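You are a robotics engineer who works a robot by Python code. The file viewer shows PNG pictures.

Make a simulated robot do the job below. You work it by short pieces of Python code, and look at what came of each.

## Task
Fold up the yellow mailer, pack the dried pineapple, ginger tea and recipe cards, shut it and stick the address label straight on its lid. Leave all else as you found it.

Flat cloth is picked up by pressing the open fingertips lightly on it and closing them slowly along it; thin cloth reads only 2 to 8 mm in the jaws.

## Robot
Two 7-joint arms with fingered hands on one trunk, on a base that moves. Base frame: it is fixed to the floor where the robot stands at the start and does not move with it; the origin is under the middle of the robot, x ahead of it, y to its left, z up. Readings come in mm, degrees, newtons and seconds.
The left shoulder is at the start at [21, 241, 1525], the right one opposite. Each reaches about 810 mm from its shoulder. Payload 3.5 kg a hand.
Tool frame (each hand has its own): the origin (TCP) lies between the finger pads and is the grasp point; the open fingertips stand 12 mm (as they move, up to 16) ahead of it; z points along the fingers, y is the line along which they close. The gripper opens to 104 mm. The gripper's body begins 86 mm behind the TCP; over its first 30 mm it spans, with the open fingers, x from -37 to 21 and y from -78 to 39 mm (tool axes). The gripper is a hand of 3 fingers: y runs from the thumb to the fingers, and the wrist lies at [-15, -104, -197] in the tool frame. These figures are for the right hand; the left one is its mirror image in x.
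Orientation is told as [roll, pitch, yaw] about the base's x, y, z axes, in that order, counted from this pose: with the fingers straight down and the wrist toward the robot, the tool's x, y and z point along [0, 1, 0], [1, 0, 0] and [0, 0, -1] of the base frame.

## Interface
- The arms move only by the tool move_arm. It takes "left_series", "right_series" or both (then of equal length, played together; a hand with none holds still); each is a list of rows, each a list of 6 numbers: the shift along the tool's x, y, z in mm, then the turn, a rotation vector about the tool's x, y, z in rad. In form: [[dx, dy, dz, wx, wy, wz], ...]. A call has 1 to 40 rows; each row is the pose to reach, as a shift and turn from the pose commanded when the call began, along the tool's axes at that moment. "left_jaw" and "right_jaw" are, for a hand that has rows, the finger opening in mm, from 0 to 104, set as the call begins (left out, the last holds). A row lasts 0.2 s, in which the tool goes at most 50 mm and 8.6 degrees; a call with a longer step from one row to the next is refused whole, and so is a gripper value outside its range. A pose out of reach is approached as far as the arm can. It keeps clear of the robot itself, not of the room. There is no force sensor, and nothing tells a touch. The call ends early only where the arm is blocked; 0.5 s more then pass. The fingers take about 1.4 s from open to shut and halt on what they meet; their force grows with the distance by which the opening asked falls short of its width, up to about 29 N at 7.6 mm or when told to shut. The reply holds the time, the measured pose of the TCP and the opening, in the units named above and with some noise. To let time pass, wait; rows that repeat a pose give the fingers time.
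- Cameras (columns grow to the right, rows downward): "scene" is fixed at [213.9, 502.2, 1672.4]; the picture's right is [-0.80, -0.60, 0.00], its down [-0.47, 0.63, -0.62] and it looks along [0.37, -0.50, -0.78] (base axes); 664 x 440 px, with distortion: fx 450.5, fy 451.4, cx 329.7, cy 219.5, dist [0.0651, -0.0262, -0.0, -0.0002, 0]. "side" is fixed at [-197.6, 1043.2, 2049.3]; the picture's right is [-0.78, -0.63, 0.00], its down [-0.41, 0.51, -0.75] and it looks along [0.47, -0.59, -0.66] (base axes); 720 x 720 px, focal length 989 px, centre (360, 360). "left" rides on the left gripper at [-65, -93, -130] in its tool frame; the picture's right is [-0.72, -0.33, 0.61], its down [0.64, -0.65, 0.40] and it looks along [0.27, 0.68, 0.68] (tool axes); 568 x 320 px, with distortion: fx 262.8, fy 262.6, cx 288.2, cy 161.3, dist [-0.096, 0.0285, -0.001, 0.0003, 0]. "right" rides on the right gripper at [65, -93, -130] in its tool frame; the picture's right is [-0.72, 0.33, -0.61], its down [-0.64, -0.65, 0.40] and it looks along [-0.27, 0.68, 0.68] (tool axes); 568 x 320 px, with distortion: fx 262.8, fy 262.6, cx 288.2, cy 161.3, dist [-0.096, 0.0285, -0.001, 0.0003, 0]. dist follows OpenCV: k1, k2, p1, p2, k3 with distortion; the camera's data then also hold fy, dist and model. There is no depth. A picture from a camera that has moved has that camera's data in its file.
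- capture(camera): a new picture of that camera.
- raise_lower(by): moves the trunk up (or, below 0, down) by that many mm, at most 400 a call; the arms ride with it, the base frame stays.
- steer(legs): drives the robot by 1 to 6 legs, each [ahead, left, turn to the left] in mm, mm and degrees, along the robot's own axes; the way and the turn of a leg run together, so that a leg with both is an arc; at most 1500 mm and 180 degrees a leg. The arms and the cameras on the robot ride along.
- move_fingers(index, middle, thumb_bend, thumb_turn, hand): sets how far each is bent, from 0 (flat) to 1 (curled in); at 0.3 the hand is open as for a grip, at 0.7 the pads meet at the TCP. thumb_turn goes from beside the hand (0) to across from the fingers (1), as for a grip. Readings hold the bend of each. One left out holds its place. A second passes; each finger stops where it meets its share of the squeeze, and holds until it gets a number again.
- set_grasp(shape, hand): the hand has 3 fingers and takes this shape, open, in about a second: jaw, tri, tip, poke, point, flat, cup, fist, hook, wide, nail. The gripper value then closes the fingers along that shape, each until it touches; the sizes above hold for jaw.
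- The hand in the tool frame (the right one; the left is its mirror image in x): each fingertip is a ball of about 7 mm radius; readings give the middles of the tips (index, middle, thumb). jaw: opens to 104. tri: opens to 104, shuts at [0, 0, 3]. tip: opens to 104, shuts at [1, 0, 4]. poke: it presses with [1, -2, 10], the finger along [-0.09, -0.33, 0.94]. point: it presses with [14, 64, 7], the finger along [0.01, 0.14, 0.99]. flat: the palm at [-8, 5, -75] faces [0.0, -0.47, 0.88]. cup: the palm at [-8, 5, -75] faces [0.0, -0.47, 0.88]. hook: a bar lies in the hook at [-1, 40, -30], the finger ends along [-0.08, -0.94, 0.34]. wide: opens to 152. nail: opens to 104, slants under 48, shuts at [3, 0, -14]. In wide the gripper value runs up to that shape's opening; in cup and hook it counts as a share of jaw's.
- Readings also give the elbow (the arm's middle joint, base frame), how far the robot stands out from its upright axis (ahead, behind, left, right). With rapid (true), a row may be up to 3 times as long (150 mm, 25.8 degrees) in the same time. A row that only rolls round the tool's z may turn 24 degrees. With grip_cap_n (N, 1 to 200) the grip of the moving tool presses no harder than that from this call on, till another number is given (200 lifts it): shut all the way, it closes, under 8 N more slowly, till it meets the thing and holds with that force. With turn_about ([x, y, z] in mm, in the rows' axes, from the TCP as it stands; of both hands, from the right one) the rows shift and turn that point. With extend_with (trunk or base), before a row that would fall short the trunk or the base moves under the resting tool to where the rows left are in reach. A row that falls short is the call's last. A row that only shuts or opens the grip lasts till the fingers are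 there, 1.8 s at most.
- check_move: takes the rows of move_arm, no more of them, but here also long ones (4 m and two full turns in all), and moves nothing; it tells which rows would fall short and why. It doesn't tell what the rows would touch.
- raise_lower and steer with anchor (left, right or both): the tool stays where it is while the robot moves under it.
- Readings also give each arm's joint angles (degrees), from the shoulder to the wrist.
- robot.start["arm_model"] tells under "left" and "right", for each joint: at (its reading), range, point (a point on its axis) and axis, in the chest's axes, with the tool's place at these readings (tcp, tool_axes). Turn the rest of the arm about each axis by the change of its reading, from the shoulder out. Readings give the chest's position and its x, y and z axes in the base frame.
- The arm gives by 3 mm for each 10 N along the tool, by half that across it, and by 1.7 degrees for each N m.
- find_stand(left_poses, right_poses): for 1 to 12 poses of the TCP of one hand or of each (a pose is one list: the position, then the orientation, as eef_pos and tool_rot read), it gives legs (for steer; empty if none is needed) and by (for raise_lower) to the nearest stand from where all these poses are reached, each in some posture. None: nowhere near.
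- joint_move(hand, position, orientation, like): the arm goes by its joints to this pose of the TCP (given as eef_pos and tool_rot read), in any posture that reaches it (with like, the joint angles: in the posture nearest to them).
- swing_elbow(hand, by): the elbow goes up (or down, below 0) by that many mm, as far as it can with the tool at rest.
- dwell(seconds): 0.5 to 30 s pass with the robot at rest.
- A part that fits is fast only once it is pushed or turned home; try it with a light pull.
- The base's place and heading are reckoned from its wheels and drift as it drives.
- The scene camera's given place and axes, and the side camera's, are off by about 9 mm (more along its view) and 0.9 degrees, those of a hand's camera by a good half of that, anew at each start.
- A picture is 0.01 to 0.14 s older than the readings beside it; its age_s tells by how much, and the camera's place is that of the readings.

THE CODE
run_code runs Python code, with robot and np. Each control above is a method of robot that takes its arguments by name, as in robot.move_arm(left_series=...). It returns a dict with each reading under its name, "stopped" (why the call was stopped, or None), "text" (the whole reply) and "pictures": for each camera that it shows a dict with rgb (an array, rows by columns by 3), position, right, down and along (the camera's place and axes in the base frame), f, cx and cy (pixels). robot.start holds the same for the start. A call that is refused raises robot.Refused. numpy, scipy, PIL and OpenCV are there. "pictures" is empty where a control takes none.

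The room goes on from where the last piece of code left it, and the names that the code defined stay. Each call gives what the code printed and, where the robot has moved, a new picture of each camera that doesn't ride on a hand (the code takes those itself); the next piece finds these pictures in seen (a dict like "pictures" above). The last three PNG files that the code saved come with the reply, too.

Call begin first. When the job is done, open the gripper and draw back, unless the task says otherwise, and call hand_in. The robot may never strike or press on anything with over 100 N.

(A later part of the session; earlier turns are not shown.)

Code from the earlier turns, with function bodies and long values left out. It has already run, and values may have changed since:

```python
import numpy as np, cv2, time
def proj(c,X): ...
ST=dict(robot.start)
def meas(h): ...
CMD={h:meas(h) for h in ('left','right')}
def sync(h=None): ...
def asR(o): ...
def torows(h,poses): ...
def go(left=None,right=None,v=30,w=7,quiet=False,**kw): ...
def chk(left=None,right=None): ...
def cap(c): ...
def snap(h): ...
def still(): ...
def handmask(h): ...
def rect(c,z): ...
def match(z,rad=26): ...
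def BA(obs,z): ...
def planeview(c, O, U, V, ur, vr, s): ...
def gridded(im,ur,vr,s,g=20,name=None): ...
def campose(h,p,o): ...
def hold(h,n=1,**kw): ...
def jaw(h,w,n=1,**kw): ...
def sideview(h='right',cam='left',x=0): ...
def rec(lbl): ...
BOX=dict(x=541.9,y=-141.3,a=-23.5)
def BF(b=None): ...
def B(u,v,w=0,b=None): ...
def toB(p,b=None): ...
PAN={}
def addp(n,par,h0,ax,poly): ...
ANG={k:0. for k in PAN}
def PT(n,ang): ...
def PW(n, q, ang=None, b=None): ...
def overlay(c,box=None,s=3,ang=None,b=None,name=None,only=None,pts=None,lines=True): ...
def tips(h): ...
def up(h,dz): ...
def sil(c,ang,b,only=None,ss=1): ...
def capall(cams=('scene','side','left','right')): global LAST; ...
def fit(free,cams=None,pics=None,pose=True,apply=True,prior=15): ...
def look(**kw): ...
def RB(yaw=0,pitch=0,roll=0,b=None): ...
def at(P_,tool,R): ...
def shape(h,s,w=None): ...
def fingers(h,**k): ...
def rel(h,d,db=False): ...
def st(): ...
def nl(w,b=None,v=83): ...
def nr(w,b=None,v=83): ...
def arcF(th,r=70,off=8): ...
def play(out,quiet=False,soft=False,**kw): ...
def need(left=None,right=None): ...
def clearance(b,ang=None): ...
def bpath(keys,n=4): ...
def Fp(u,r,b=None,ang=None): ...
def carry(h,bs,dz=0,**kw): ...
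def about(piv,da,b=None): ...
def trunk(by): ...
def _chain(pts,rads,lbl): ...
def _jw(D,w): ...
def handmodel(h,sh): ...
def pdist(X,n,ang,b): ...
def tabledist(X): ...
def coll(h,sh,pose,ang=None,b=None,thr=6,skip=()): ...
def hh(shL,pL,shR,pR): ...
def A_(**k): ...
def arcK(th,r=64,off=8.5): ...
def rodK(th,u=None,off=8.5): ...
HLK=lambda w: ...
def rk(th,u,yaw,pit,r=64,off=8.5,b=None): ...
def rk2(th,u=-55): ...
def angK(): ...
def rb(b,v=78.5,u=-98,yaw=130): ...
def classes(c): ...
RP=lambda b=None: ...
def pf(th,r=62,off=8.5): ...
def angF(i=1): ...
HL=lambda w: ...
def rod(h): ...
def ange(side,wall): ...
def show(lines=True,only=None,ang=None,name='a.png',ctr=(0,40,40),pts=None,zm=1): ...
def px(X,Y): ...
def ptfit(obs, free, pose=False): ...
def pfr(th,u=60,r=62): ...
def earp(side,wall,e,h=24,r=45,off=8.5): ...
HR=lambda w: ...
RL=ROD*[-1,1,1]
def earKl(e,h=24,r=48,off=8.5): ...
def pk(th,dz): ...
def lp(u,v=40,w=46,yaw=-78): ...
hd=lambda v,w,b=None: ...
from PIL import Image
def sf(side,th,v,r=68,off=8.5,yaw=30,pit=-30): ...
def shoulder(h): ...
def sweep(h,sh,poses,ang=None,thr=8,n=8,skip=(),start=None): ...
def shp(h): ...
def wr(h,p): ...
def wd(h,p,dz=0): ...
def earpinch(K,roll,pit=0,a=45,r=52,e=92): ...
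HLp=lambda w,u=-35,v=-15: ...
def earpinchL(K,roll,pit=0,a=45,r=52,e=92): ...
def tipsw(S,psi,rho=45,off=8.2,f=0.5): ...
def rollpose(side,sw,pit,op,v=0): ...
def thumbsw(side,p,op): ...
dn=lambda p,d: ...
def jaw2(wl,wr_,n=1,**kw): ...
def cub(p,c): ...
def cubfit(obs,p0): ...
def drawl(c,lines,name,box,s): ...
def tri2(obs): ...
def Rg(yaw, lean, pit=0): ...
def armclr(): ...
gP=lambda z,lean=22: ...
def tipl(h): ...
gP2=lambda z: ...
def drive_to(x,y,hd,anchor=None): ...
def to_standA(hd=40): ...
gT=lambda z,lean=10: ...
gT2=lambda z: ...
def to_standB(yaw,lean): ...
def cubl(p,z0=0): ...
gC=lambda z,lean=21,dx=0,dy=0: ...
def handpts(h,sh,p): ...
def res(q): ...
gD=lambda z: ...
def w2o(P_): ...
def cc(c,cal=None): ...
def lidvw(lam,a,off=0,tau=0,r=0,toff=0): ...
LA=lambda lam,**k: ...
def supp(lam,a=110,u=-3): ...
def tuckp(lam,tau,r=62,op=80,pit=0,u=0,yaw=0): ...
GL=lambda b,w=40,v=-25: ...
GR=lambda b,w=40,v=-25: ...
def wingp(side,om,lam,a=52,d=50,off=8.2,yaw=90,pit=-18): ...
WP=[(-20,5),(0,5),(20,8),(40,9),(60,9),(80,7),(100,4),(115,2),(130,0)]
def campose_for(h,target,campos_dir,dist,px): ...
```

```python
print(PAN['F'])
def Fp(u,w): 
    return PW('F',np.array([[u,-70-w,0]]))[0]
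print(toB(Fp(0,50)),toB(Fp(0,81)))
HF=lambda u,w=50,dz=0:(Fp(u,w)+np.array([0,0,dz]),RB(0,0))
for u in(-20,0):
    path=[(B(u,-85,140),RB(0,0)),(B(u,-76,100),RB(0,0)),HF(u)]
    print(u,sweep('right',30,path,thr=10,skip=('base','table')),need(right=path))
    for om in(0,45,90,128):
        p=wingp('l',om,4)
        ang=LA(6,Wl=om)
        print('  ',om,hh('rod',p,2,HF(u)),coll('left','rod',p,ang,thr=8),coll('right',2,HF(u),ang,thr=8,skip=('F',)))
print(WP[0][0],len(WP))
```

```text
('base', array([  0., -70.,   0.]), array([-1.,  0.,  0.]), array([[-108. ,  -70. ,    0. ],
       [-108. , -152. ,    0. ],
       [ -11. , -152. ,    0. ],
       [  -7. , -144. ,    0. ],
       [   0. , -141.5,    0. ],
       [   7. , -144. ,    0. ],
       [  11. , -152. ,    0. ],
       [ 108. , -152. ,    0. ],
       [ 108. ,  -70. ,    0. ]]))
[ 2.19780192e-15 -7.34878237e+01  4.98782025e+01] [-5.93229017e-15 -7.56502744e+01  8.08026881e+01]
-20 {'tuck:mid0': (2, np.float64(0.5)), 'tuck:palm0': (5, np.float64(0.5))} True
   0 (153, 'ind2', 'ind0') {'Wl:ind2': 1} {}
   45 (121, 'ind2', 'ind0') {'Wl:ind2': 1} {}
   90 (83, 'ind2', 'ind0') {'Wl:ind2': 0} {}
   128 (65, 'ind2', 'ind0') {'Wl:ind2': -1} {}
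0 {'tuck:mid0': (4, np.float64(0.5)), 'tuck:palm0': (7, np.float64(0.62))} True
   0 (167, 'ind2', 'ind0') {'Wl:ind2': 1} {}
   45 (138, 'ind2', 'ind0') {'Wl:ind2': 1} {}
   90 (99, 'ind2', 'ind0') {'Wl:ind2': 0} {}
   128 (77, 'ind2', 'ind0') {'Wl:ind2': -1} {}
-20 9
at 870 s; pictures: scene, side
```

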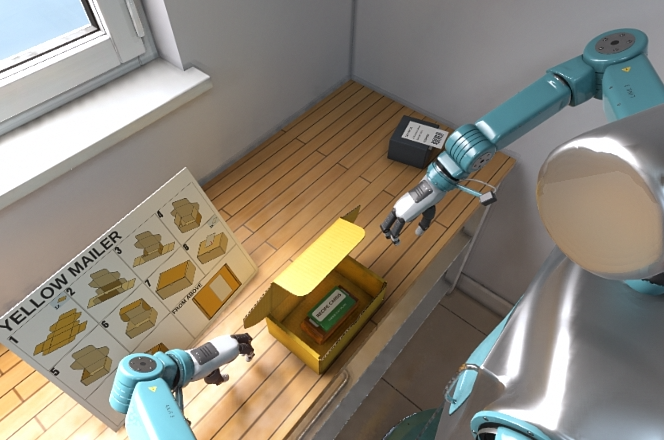

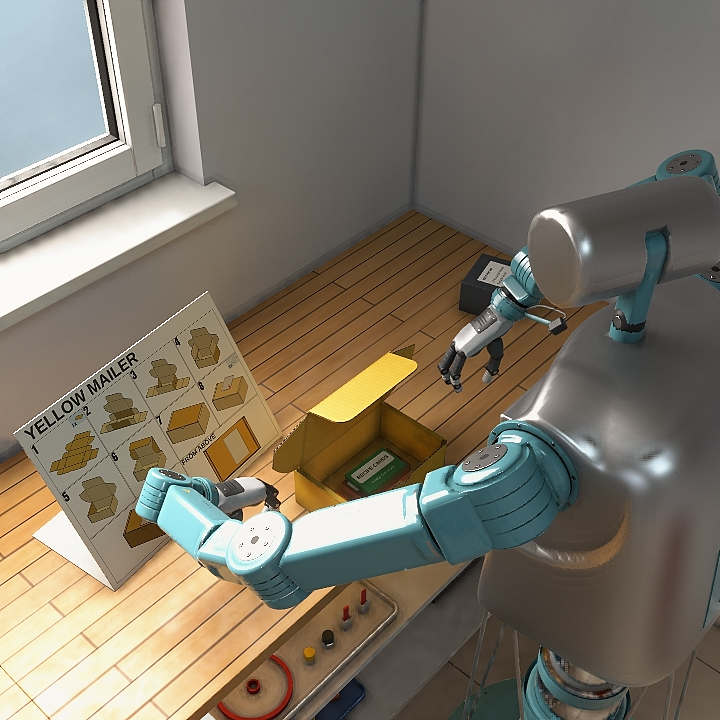

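```python
def sh_(p,du=0,dv=0,dw=0): return (np.array(p[0])+B(du,dv,dw)-B(0,0,0),p[1])
p0=wingp('l',-14,4); pA=sh_(p0,-50)
print(toB(p0[0]),toB(pA[0]),sweep('left',40,[pA],thr=20),coll('left','rod',pA,thr=25),sweep('left','rod',[p0],thr=15,start=pA))
pathR=[(B(100,-100,140),RB(25,0)),(B(-30,-95,130),RB(0,0)),(B(-30,-74,100),RB(0,0)),HF(-30,55)]
print(sweep('right',24,pathR,thr=10),need(right=pathR),need(left=[pA,p0]))
go(left=[pA],v=35,quiet=True); rod('left')
go(right=pathR[:3],right_jaw=24,v=35)
look(ctr=(0,40,100),zm=0.8)
```

```text
[-230.8417721   103.58163483   80.16233738] [-280.8417721   103.58163483   80.16233738] {} {} {}
['left hand would fall short: row 1 (row 1: the arm is stretched; short by 16.0 mm and 1.0 degrees; another posture of the arm reaches the last pose; with extend_with the robot looks for a place from which the rows are in reach)']
{'F:thu2': (7, np.float64(3.38)), 'F:ind2': (9, np.float64(3.88)), 'F:mid2': (10, np.float64(4.0))} True False
STOP: None | ['left hand out of reach, approached as far as the arm can: row 3 (row 3: the arm is stretched; short by 19.0 mm and 2.0 degrees)']
left [593.3 389.7 832.9] [  0.1 -17.  -94.6] err [ -8.1 -15.1 -10.6] [ 1.  -0.2 -1.4] w 40.8
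Traceback (most recent call last):
  File "code174", line 6, in <module>
    go(left=[pA],v=35,quiet=True); rod('left')
    ~~^^^^^^^^^^^^^^^^^^^^^^^^^^^
  File "code5", line 41, in go
    return play(plan(f(left),f(right),v,w),quiet,**kw)
  File "code34", line 5, in play
    if not ok and not soft: raise RuntimeError('move stopped')
                            ^^^^^^^^^^^^^^^^^^^^^^^^^^^^^^^^^^
RuntimeError: move stopped
at 871 s; pictures: scene, side
```

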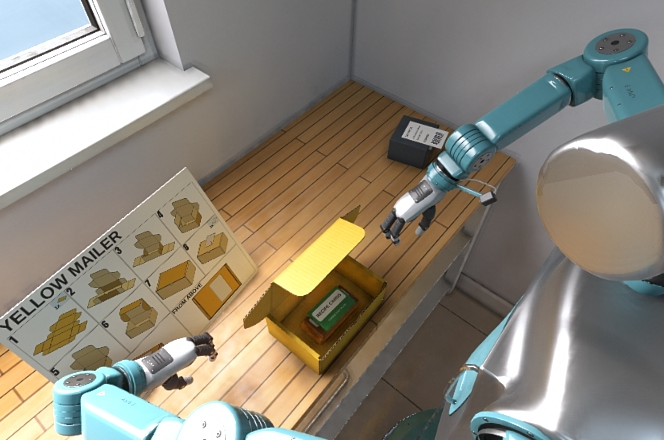

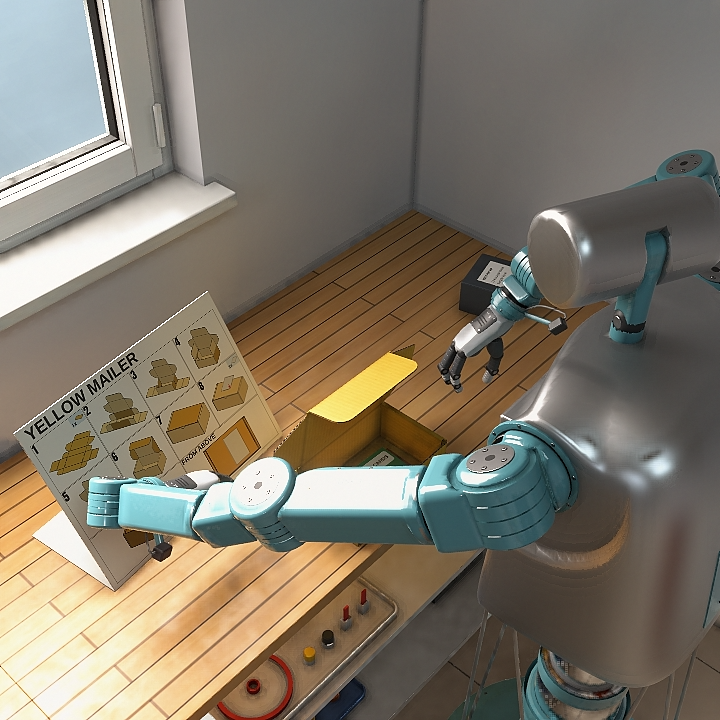

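```python
sync()
print(coll('left','rod',CMD['left'],thr=30))
for yaw in(90,80):
    p0=wingp('l',-14,4,yaw=yaw); pA=sh_(wingp('l',-10,4,yaw=yaw),-25)
    print(yaw,round(wd('left',p0)),round(wd('left',pA)),coll('left','rod',pA,thr=25),sweep('left','rod',[pA,p0],thr=15),need(left=[pA,p0]))
    for om in(0,45,90,128):
        p=wingp('l',om,4,yaw=yaw); ang=LA(6,Wl=om)
        print('  ',om,hh('rod',p,2,HF(-30,55)),coll('left','rod',p,ang,thr=12))
```

```text
{'Wl:ind2': 22}
90 573 578 {'Wl:ind2': 24} {} True
   0 (146, 'ind2', 'ind0') {'Wl:ind2': 1}
   45 (114, 'ind2', 'ind0') {'Wl:ind2': 1}
   90 (76, 'ind2', 'ind0') {'Wl:ind2': 0}
   128 (61, 'ind2', 'ind0') {'Wl:ind2': -1}
80 536 542 {'Wl:ind2': 24} {} True
   0 (146, 'ind2', 'ind0') {'Wl:ind1': -2}
   45 (114, 'ind2', 'ind0') {'Wl:ind2': 1}
   90 (76, 'ind2', 'ind0') {'Wl:ind2': 0}
   128 (61, 'ind2', 'ind0') {'Wl:ind2': -1}
at 871 s; pictures: scene, side
```

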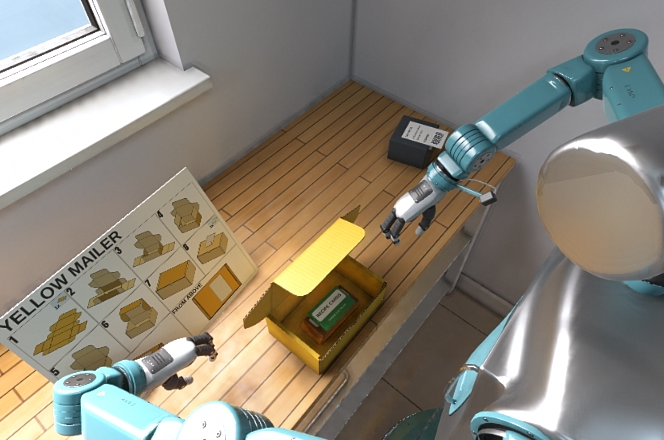

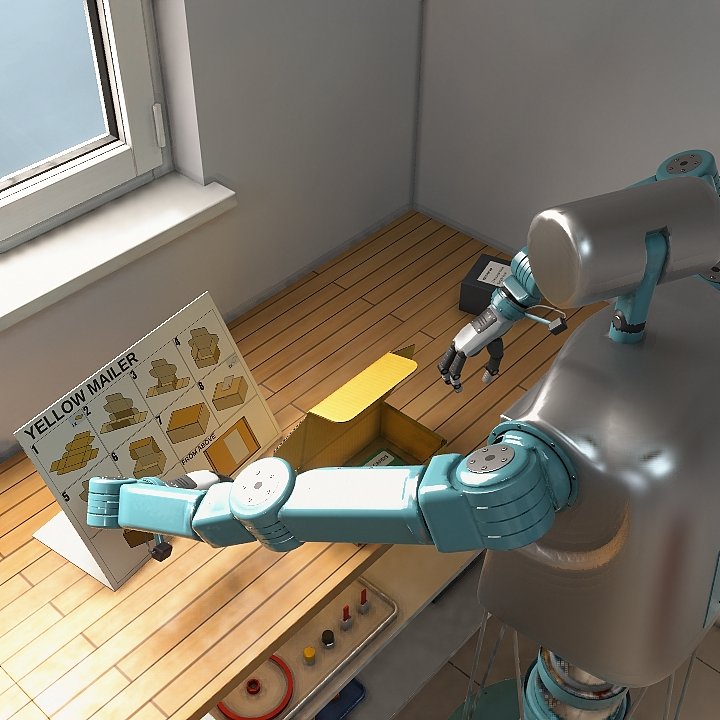

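```python
rod('left')
go(left=[sh_(wingp('l',-8,6,yaw=87),-20),wingp('l',-5,6,yaw=87)],v=20)
go(right=pathR[:3],right_jaw=24,v=35)
look(ctr=(0,40,100),zm=0.8)
```

```text
left point [0.28, 0.97, 1.0, 0.67] [[-14.6, 63.8, -0.1], [9.7, -7.6, -51.9], [-18.7, 32.6, -26.5]]
left [0.01, 1.0, 0.99, 0.86] [[-11.5, 92.9, -20.3], [9.8, -6.8, -56.9], [-17.8, 31.1, -27.3]]
[[-12.2, 99.4, -27.0], [9.8, -6.8, -56.9], [-17.8, 31.1, -27.3]]
left [584.  360.7 841.6] [  0.2 -17.8 -89.8] err [-1.   2.  -1.6] [ 0.2 -0.2  0.5] w 53.3
right [410.  161.7 864.8] [ 0.2  0.  -3.3] err [-0.  -2.6  1.5] [ 0.2 -0.  -0.1] w 23.7
at 879 s; pictures: scene, side, a.png
```

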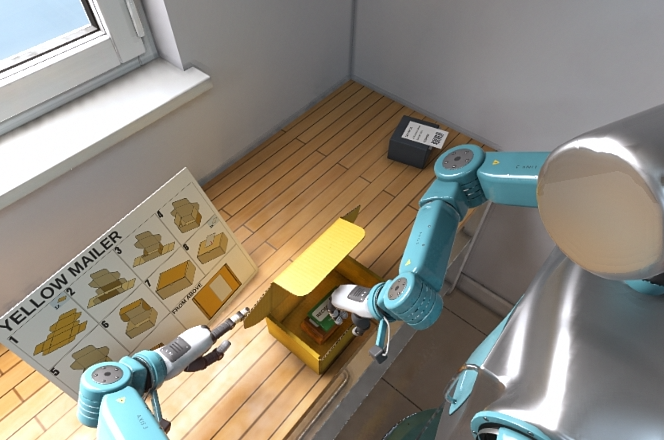

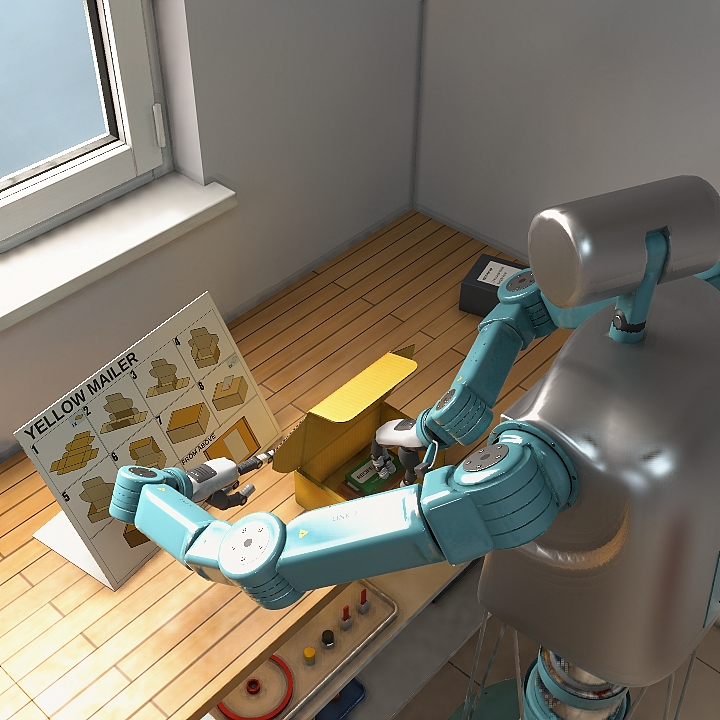

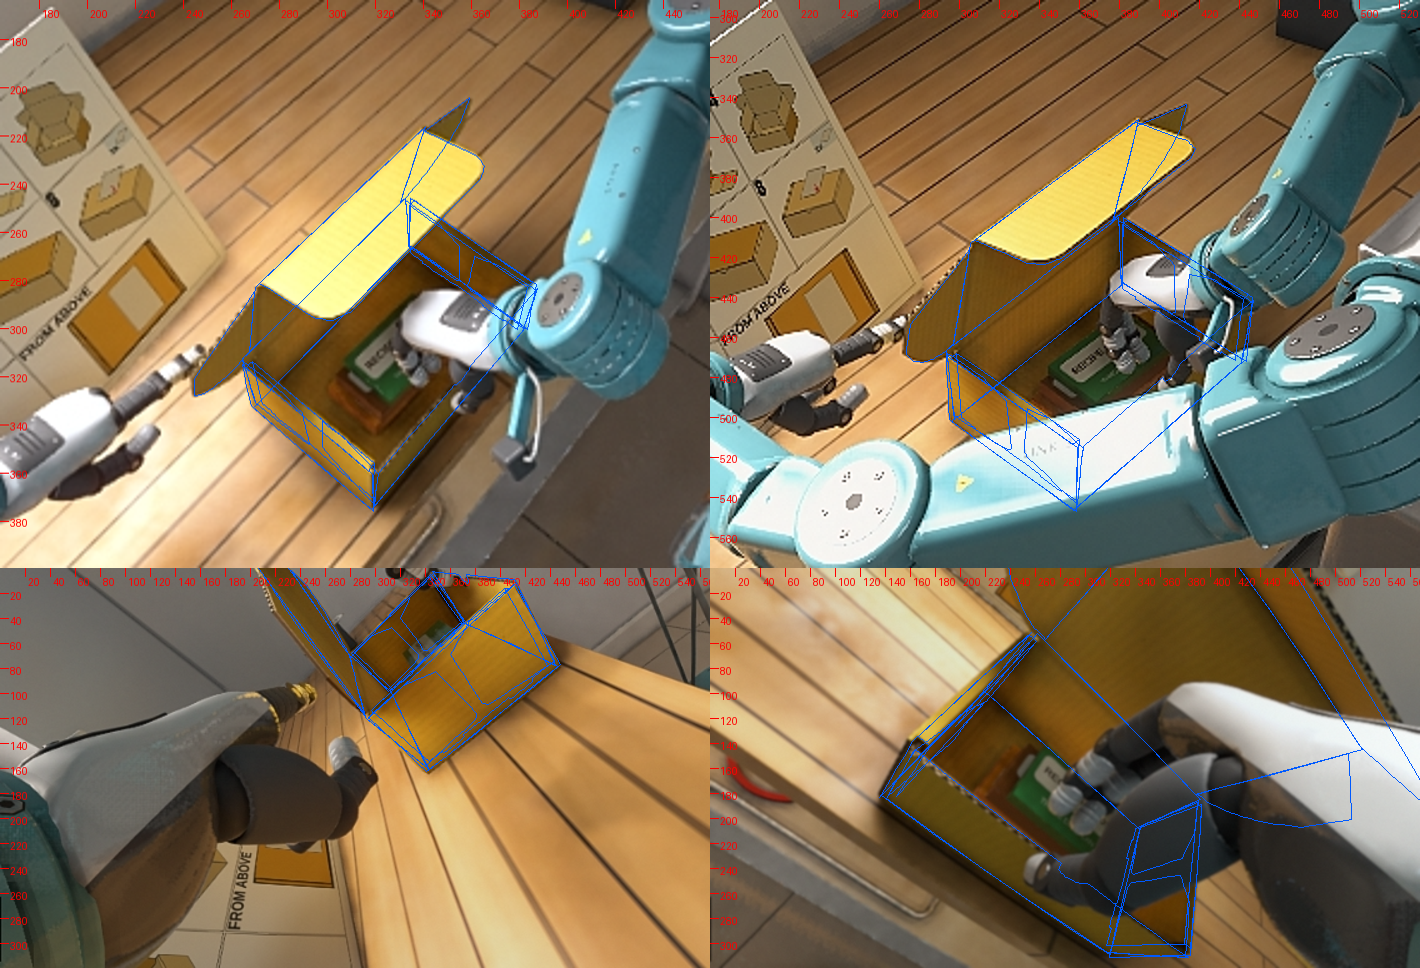

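```python
go(right=HF(-30,55),v=15)
r=jaw('right',0,grip_cap_n=25); print(ST['right_grip_width'],ST['right_fingertips'])
go(right=HF(-30,55,-4),v=5)
go(left=[wingp('l',om,5,yaw=88) for om in(8,20,32,45)],v=10)
look(ctr=(0,40,100),zm=0.8,ang=LA(9,Wl=45))
```

```text
right [409.5 163.5 819.1] [ 0.2  0.  -3.3] err [-0.7 -0.8  0.9] [ 0.2 -0.  -0.1] w 23.7
0.0 [[4.1, 6.6, 3.8], [-10.7, 7.6, 4.2], [-0.3, -4.7, 2.9]]
right [409.8 163.6 817.2] [ 0.1 -0.2 -3.3] err [-0.4 -0.7  3. ] [ 0.1 -0.2 -0.1] w 0.0
left [543.  354.4 838.6] [ -0.1 -18.  -90.4] err [-2.1  1.5 -0.8] [0.  0.1 0.8] w 55.1
at 885 s; pictures: scene, side, a.png
```

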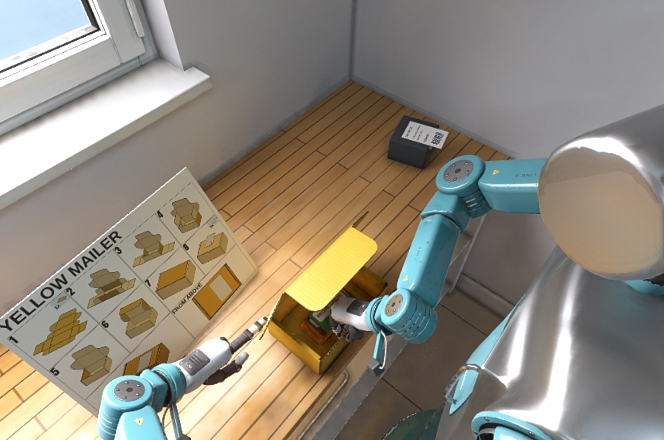

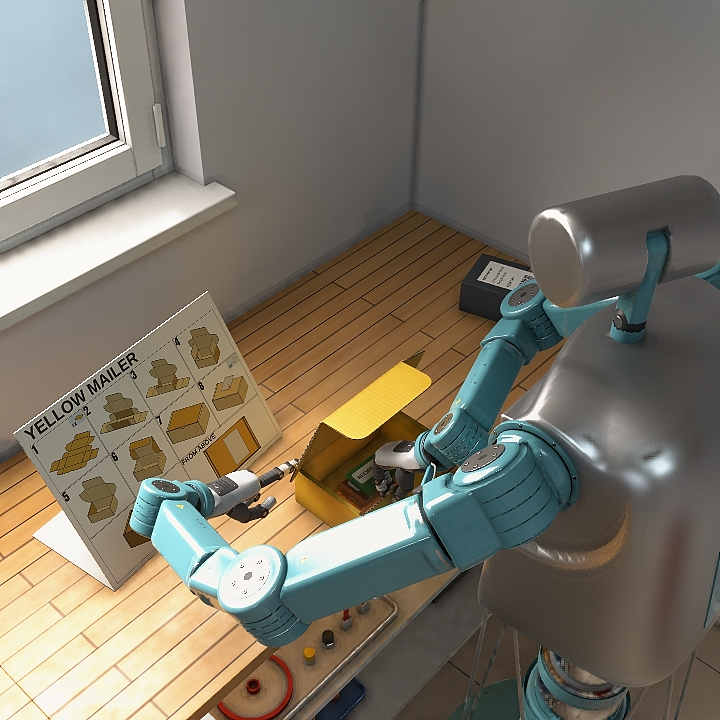

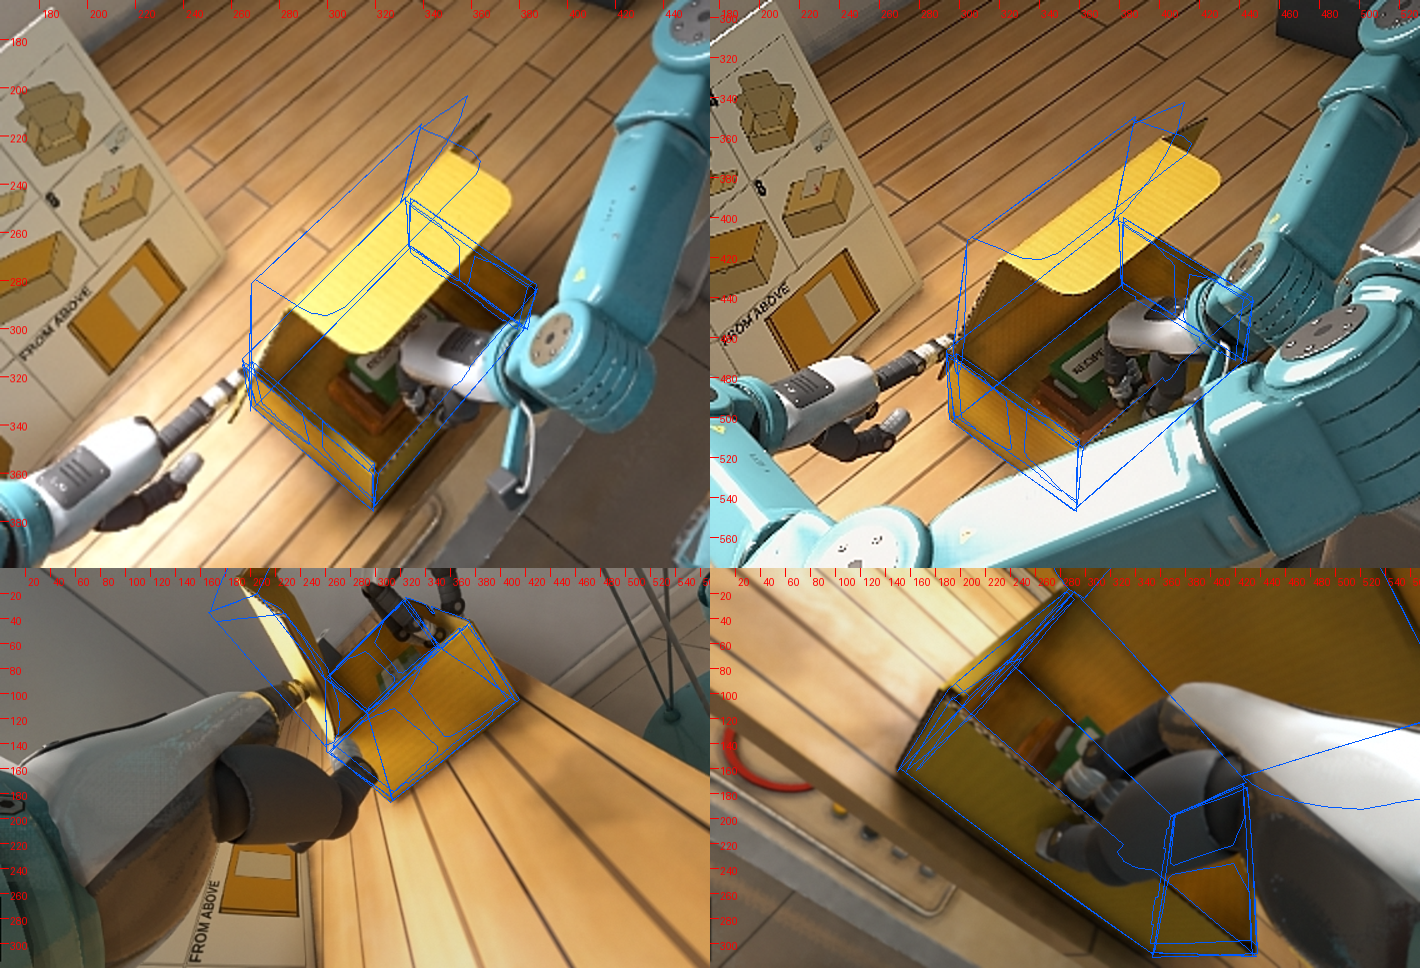

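```python
ANG0=dict(ANG)
ANG.update(lid=28,Wl=25)
fit(['lid','Wl','tuck','K'],cams=('scene','side','left'),pose=False)
show(ctr=(0,40,100),zm=0.8)
im=Image.fromarray(LAST['left']['rgb']).crop((170,0,370,160)).resize((1200,960),Image.BICUBIC); im.save('b.png')
print(ST['left_fingertips'])
```

```text
fit {'x': 482.2, 'y': 130.2, 'a': -3.2} {'lid': 18.9, 'Wl': 24.2, 'tuck': 65.4, 'K': 90.7} cost 332
[[-11.9, 100.5, -30.1], [9.8, -6.8, -56.9], [-17.8, 31.1, -27.3]]
at 885 s; pictures: a.png, b.png
```

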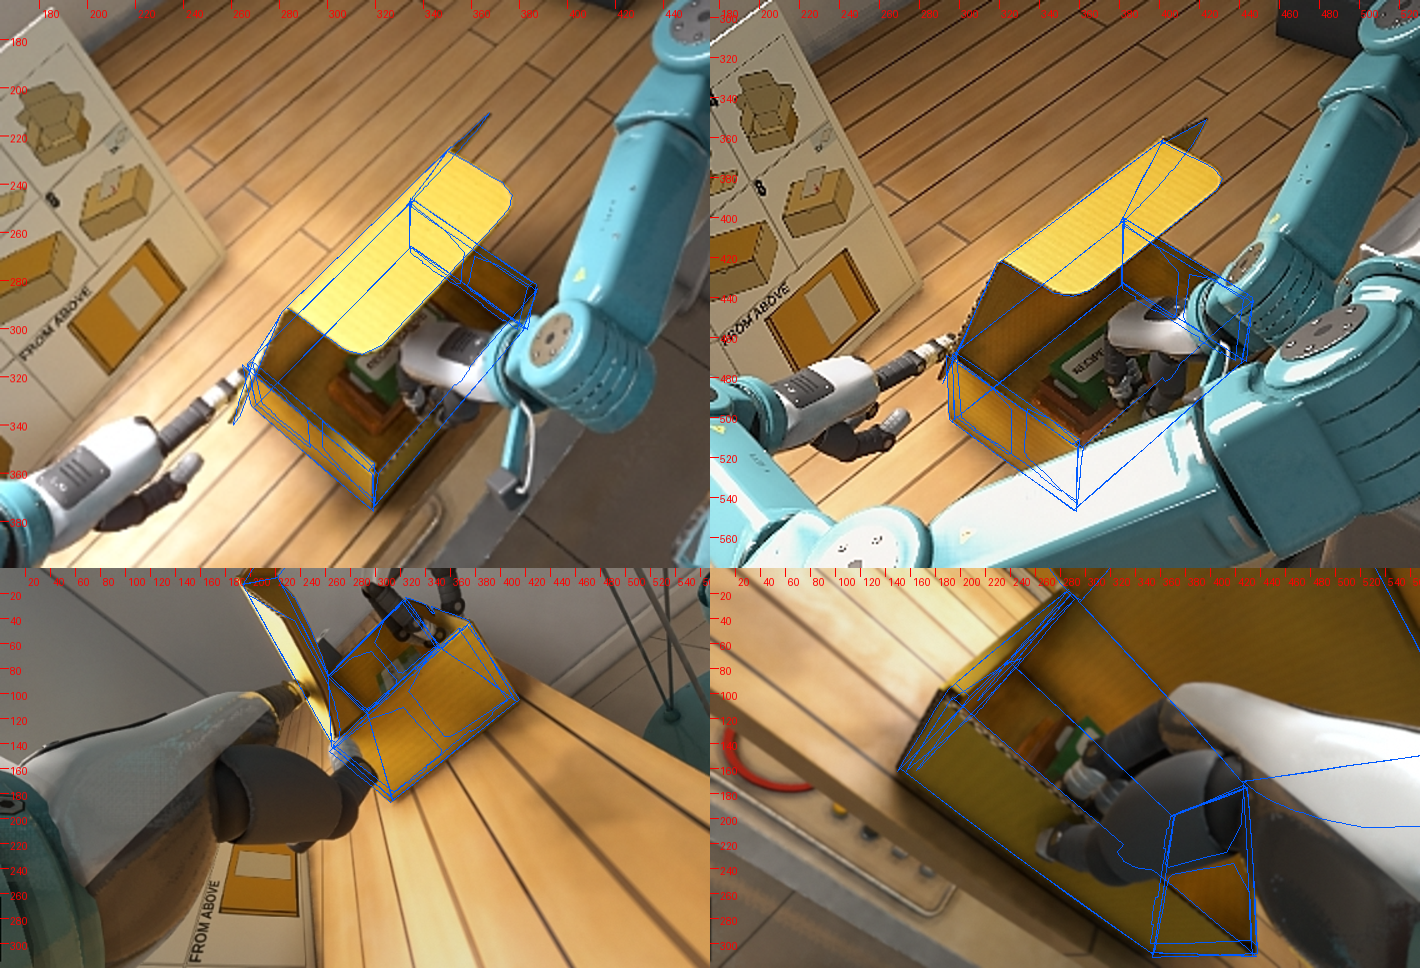

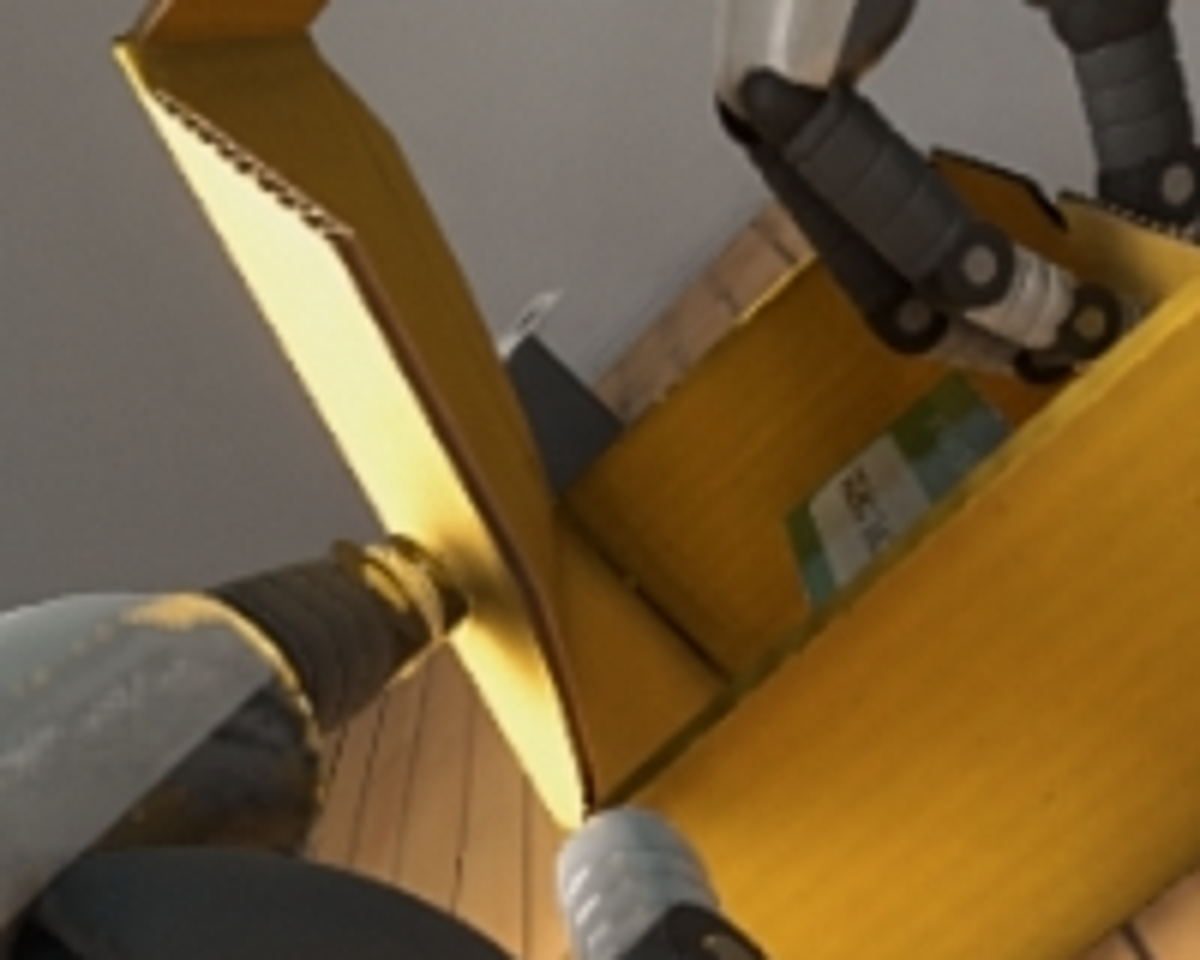

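```python
def tipw(h,i=0):
    p,R=meas(h); return np.array(p)+asR(R)@np.array(ST[h+'_fingertips'][i])
def onpanel(n,X,ang=None):
    R,t=PT(n,ang or ANG); return R.T@(toB(X)-t)
print(toB(tipw('left')),onpanel('Wl',tipw('left')))
path=[wingp('l',om,lam,yaw=88,a=50,d=50) for om,lam in((40,15),(50,13),(62,12))]
print([np.round(toB(p[0]+p[1]@RL)) for p in path])
go(left=path,v=8)
capall(); ANG.update(Wl=55); fit(['lid','Wl','tuck'],cams=('scene','side','left'),pose=True)
show(ctr=(0,40,100),zm=0.8)
im=Image.fromarray(LAST['left']['rgb']).crop((190,30,390,190)).resize((1200,960),Image.BICUBIC); im.save('b.png')
print(ST['left_fingertips'],onpanel('Wl',tipw('left')))
```

```text
[-140.46105518   40.5029193   135.00271835] [-140.52895241  211.45081806   -8.51470247]
[array([-144.,   31.,  123.]), array([-138.,   26.,  123.]), array([-131.,   19.,  122.])]
left [523.5 348.9 835.4] [ -0.5 -19.5 -89.4] err [1.5 5.2 4.5] [-1.5  0.5  1.6] w 55.9
fit {'x': 477.2, 'y': 127.6, 'a': -3.8} {'lid': 27.1, 'Wl': 52.2, 'tuck': 65.6} cost 396
[[-8.3, 101.3, -30.7], [9.8, -6.8, -56.9], [-17.8, 31.1, -27.3]] [-130.86970403  216.88582981  -24.47932879]
at 886 s; pictures: scene, side, a.png, b.png
```

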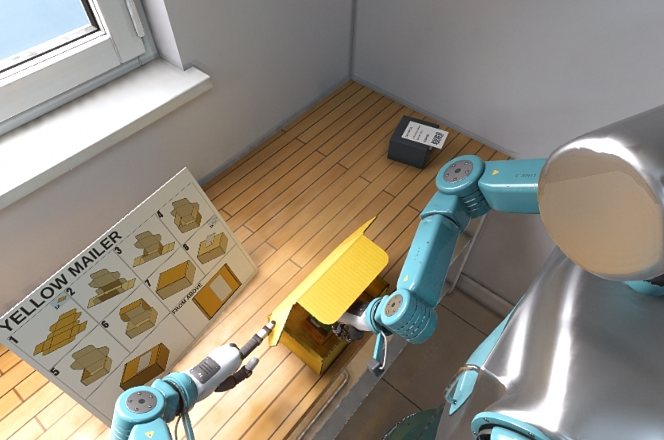

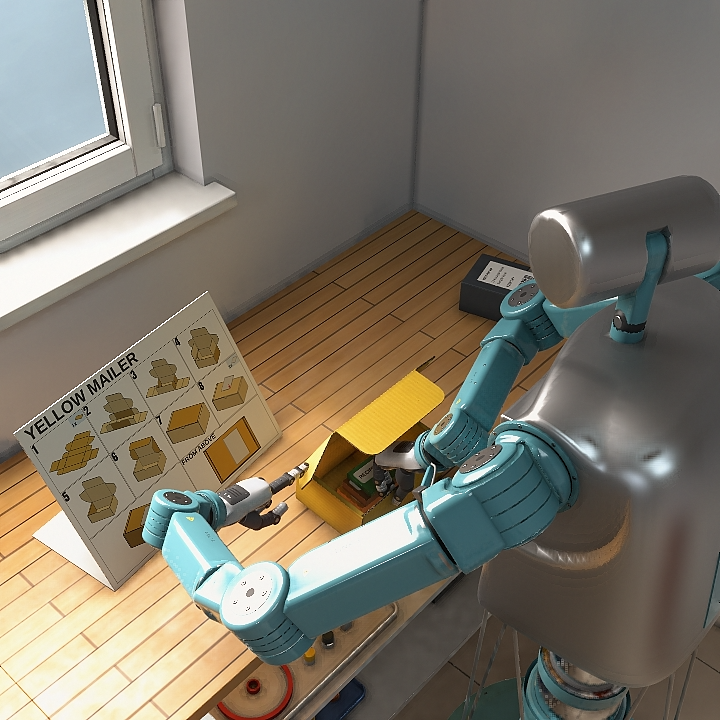

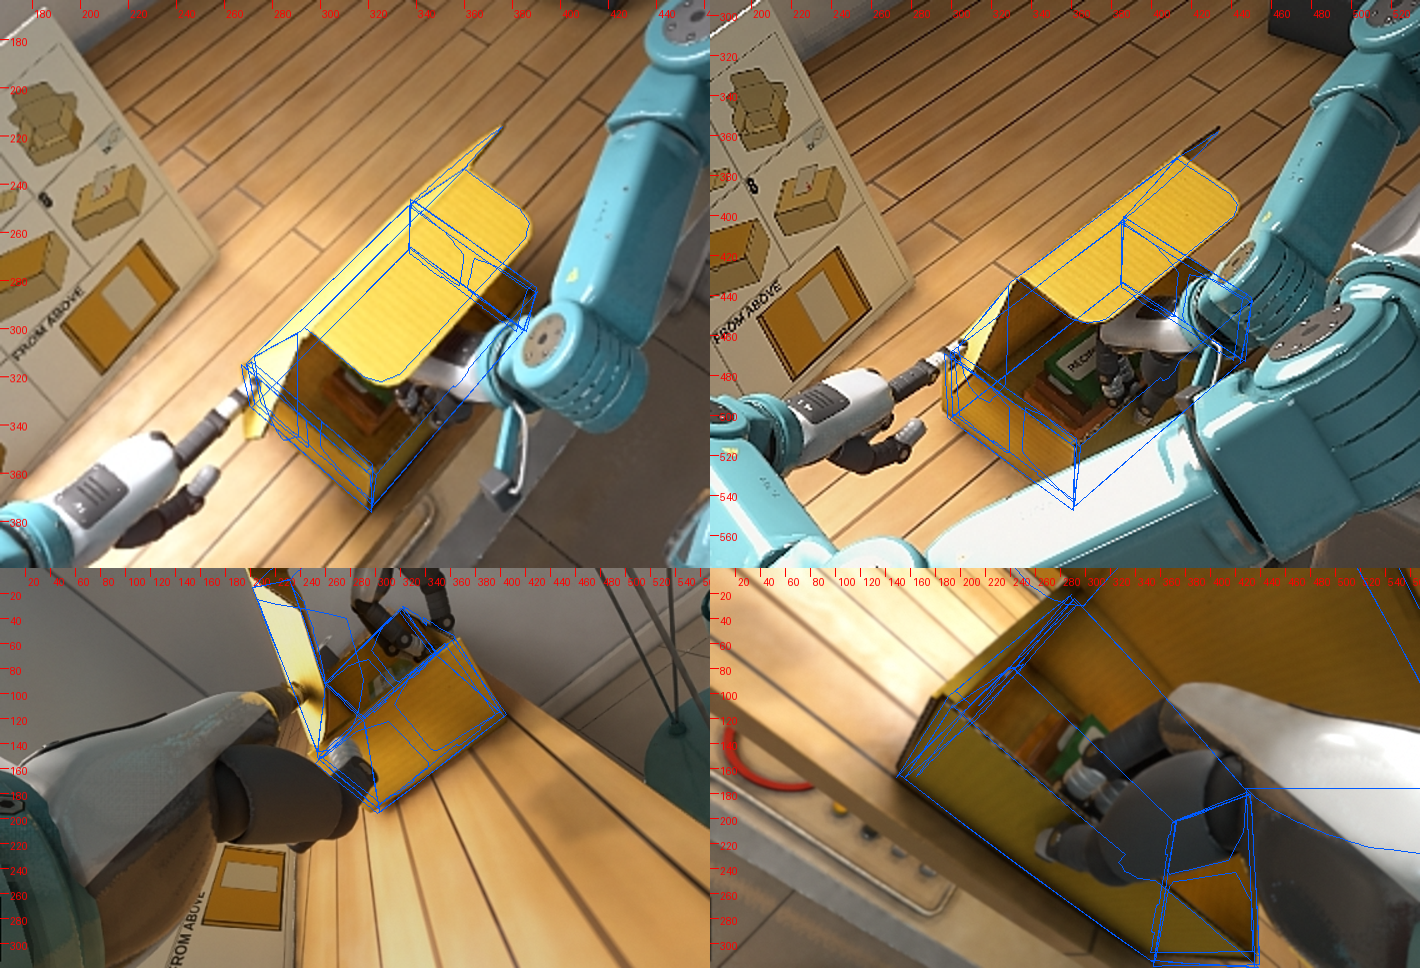

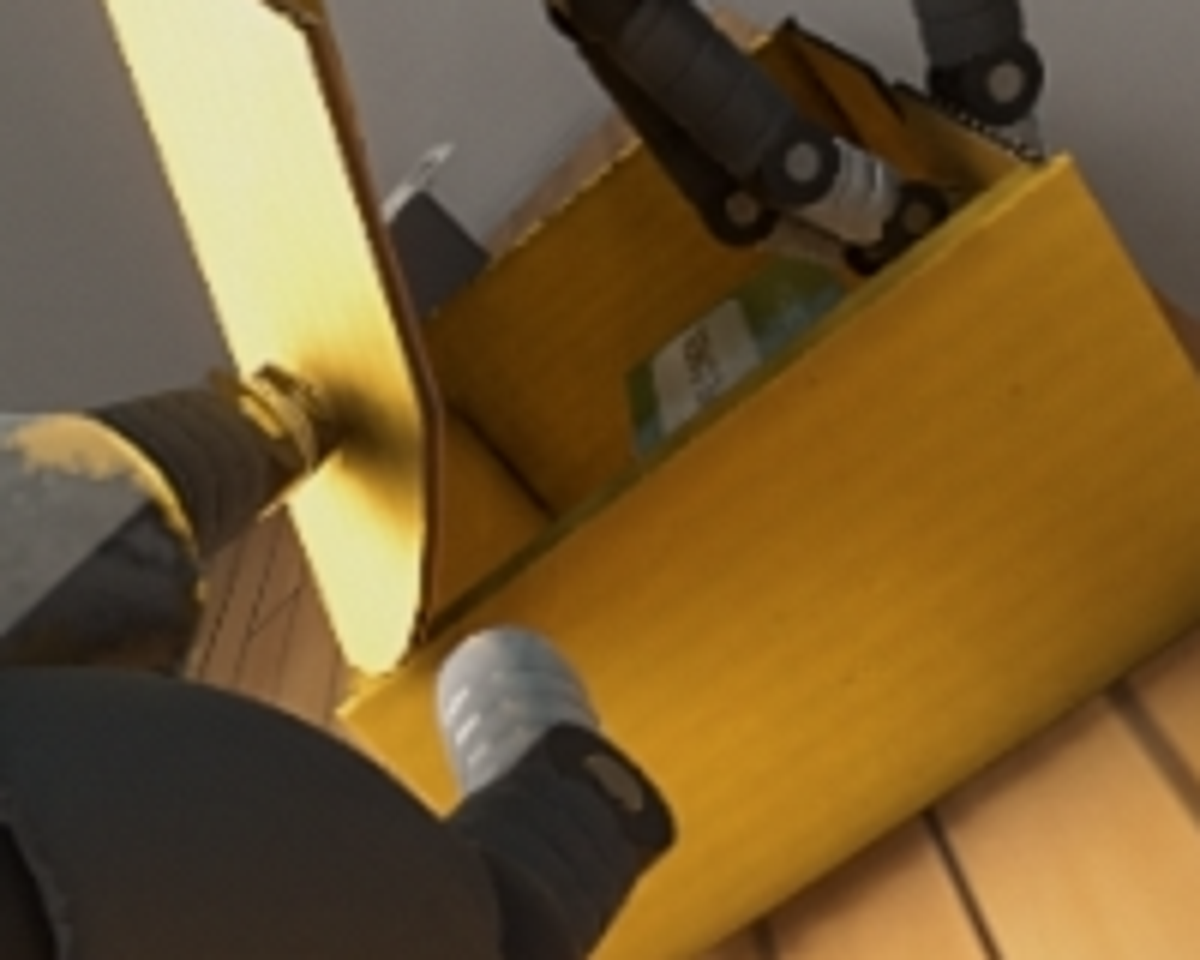

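```python
BOX.update(x=482.2,y=130.2,a=-3.2); ANG.update(K=88)
JAM={k:v for k,v in LAST.items()}
go(left=[wingp('l',om,lam,yaw=88) for om,lam in((40,10),(20,8),(0,6),(-10,5))],v=12)
capall(); ANG.update(Wl=12,lid=16,K=87); fit(['lid','Wl','tuck','K'],cams=('scene','side','left'),pose=True)
show(ctr=(0,40,100),zm=0.8)
im=Image.fromarray(LAST['left']['rgb']).crop((220,30,420,190)).resize((1200,960),Image.BICUBIC); im.save('b.png')
```

```text
left [587.9 358.2 843.3] [  0.  -17.9 -90.9] err [-0.8  1.1 -0.3] [ 0.1 -0.   0.3] w 50.7
fit {'x': 482.3, 'y': 131.4, 'a': -2.7} {'lid': 13.8, 'Wl': 11.8, 'tuck': 64.9, 'K': 88.2} cost 258
at 888 s; pictures: scene, side, a.png, b.png
```

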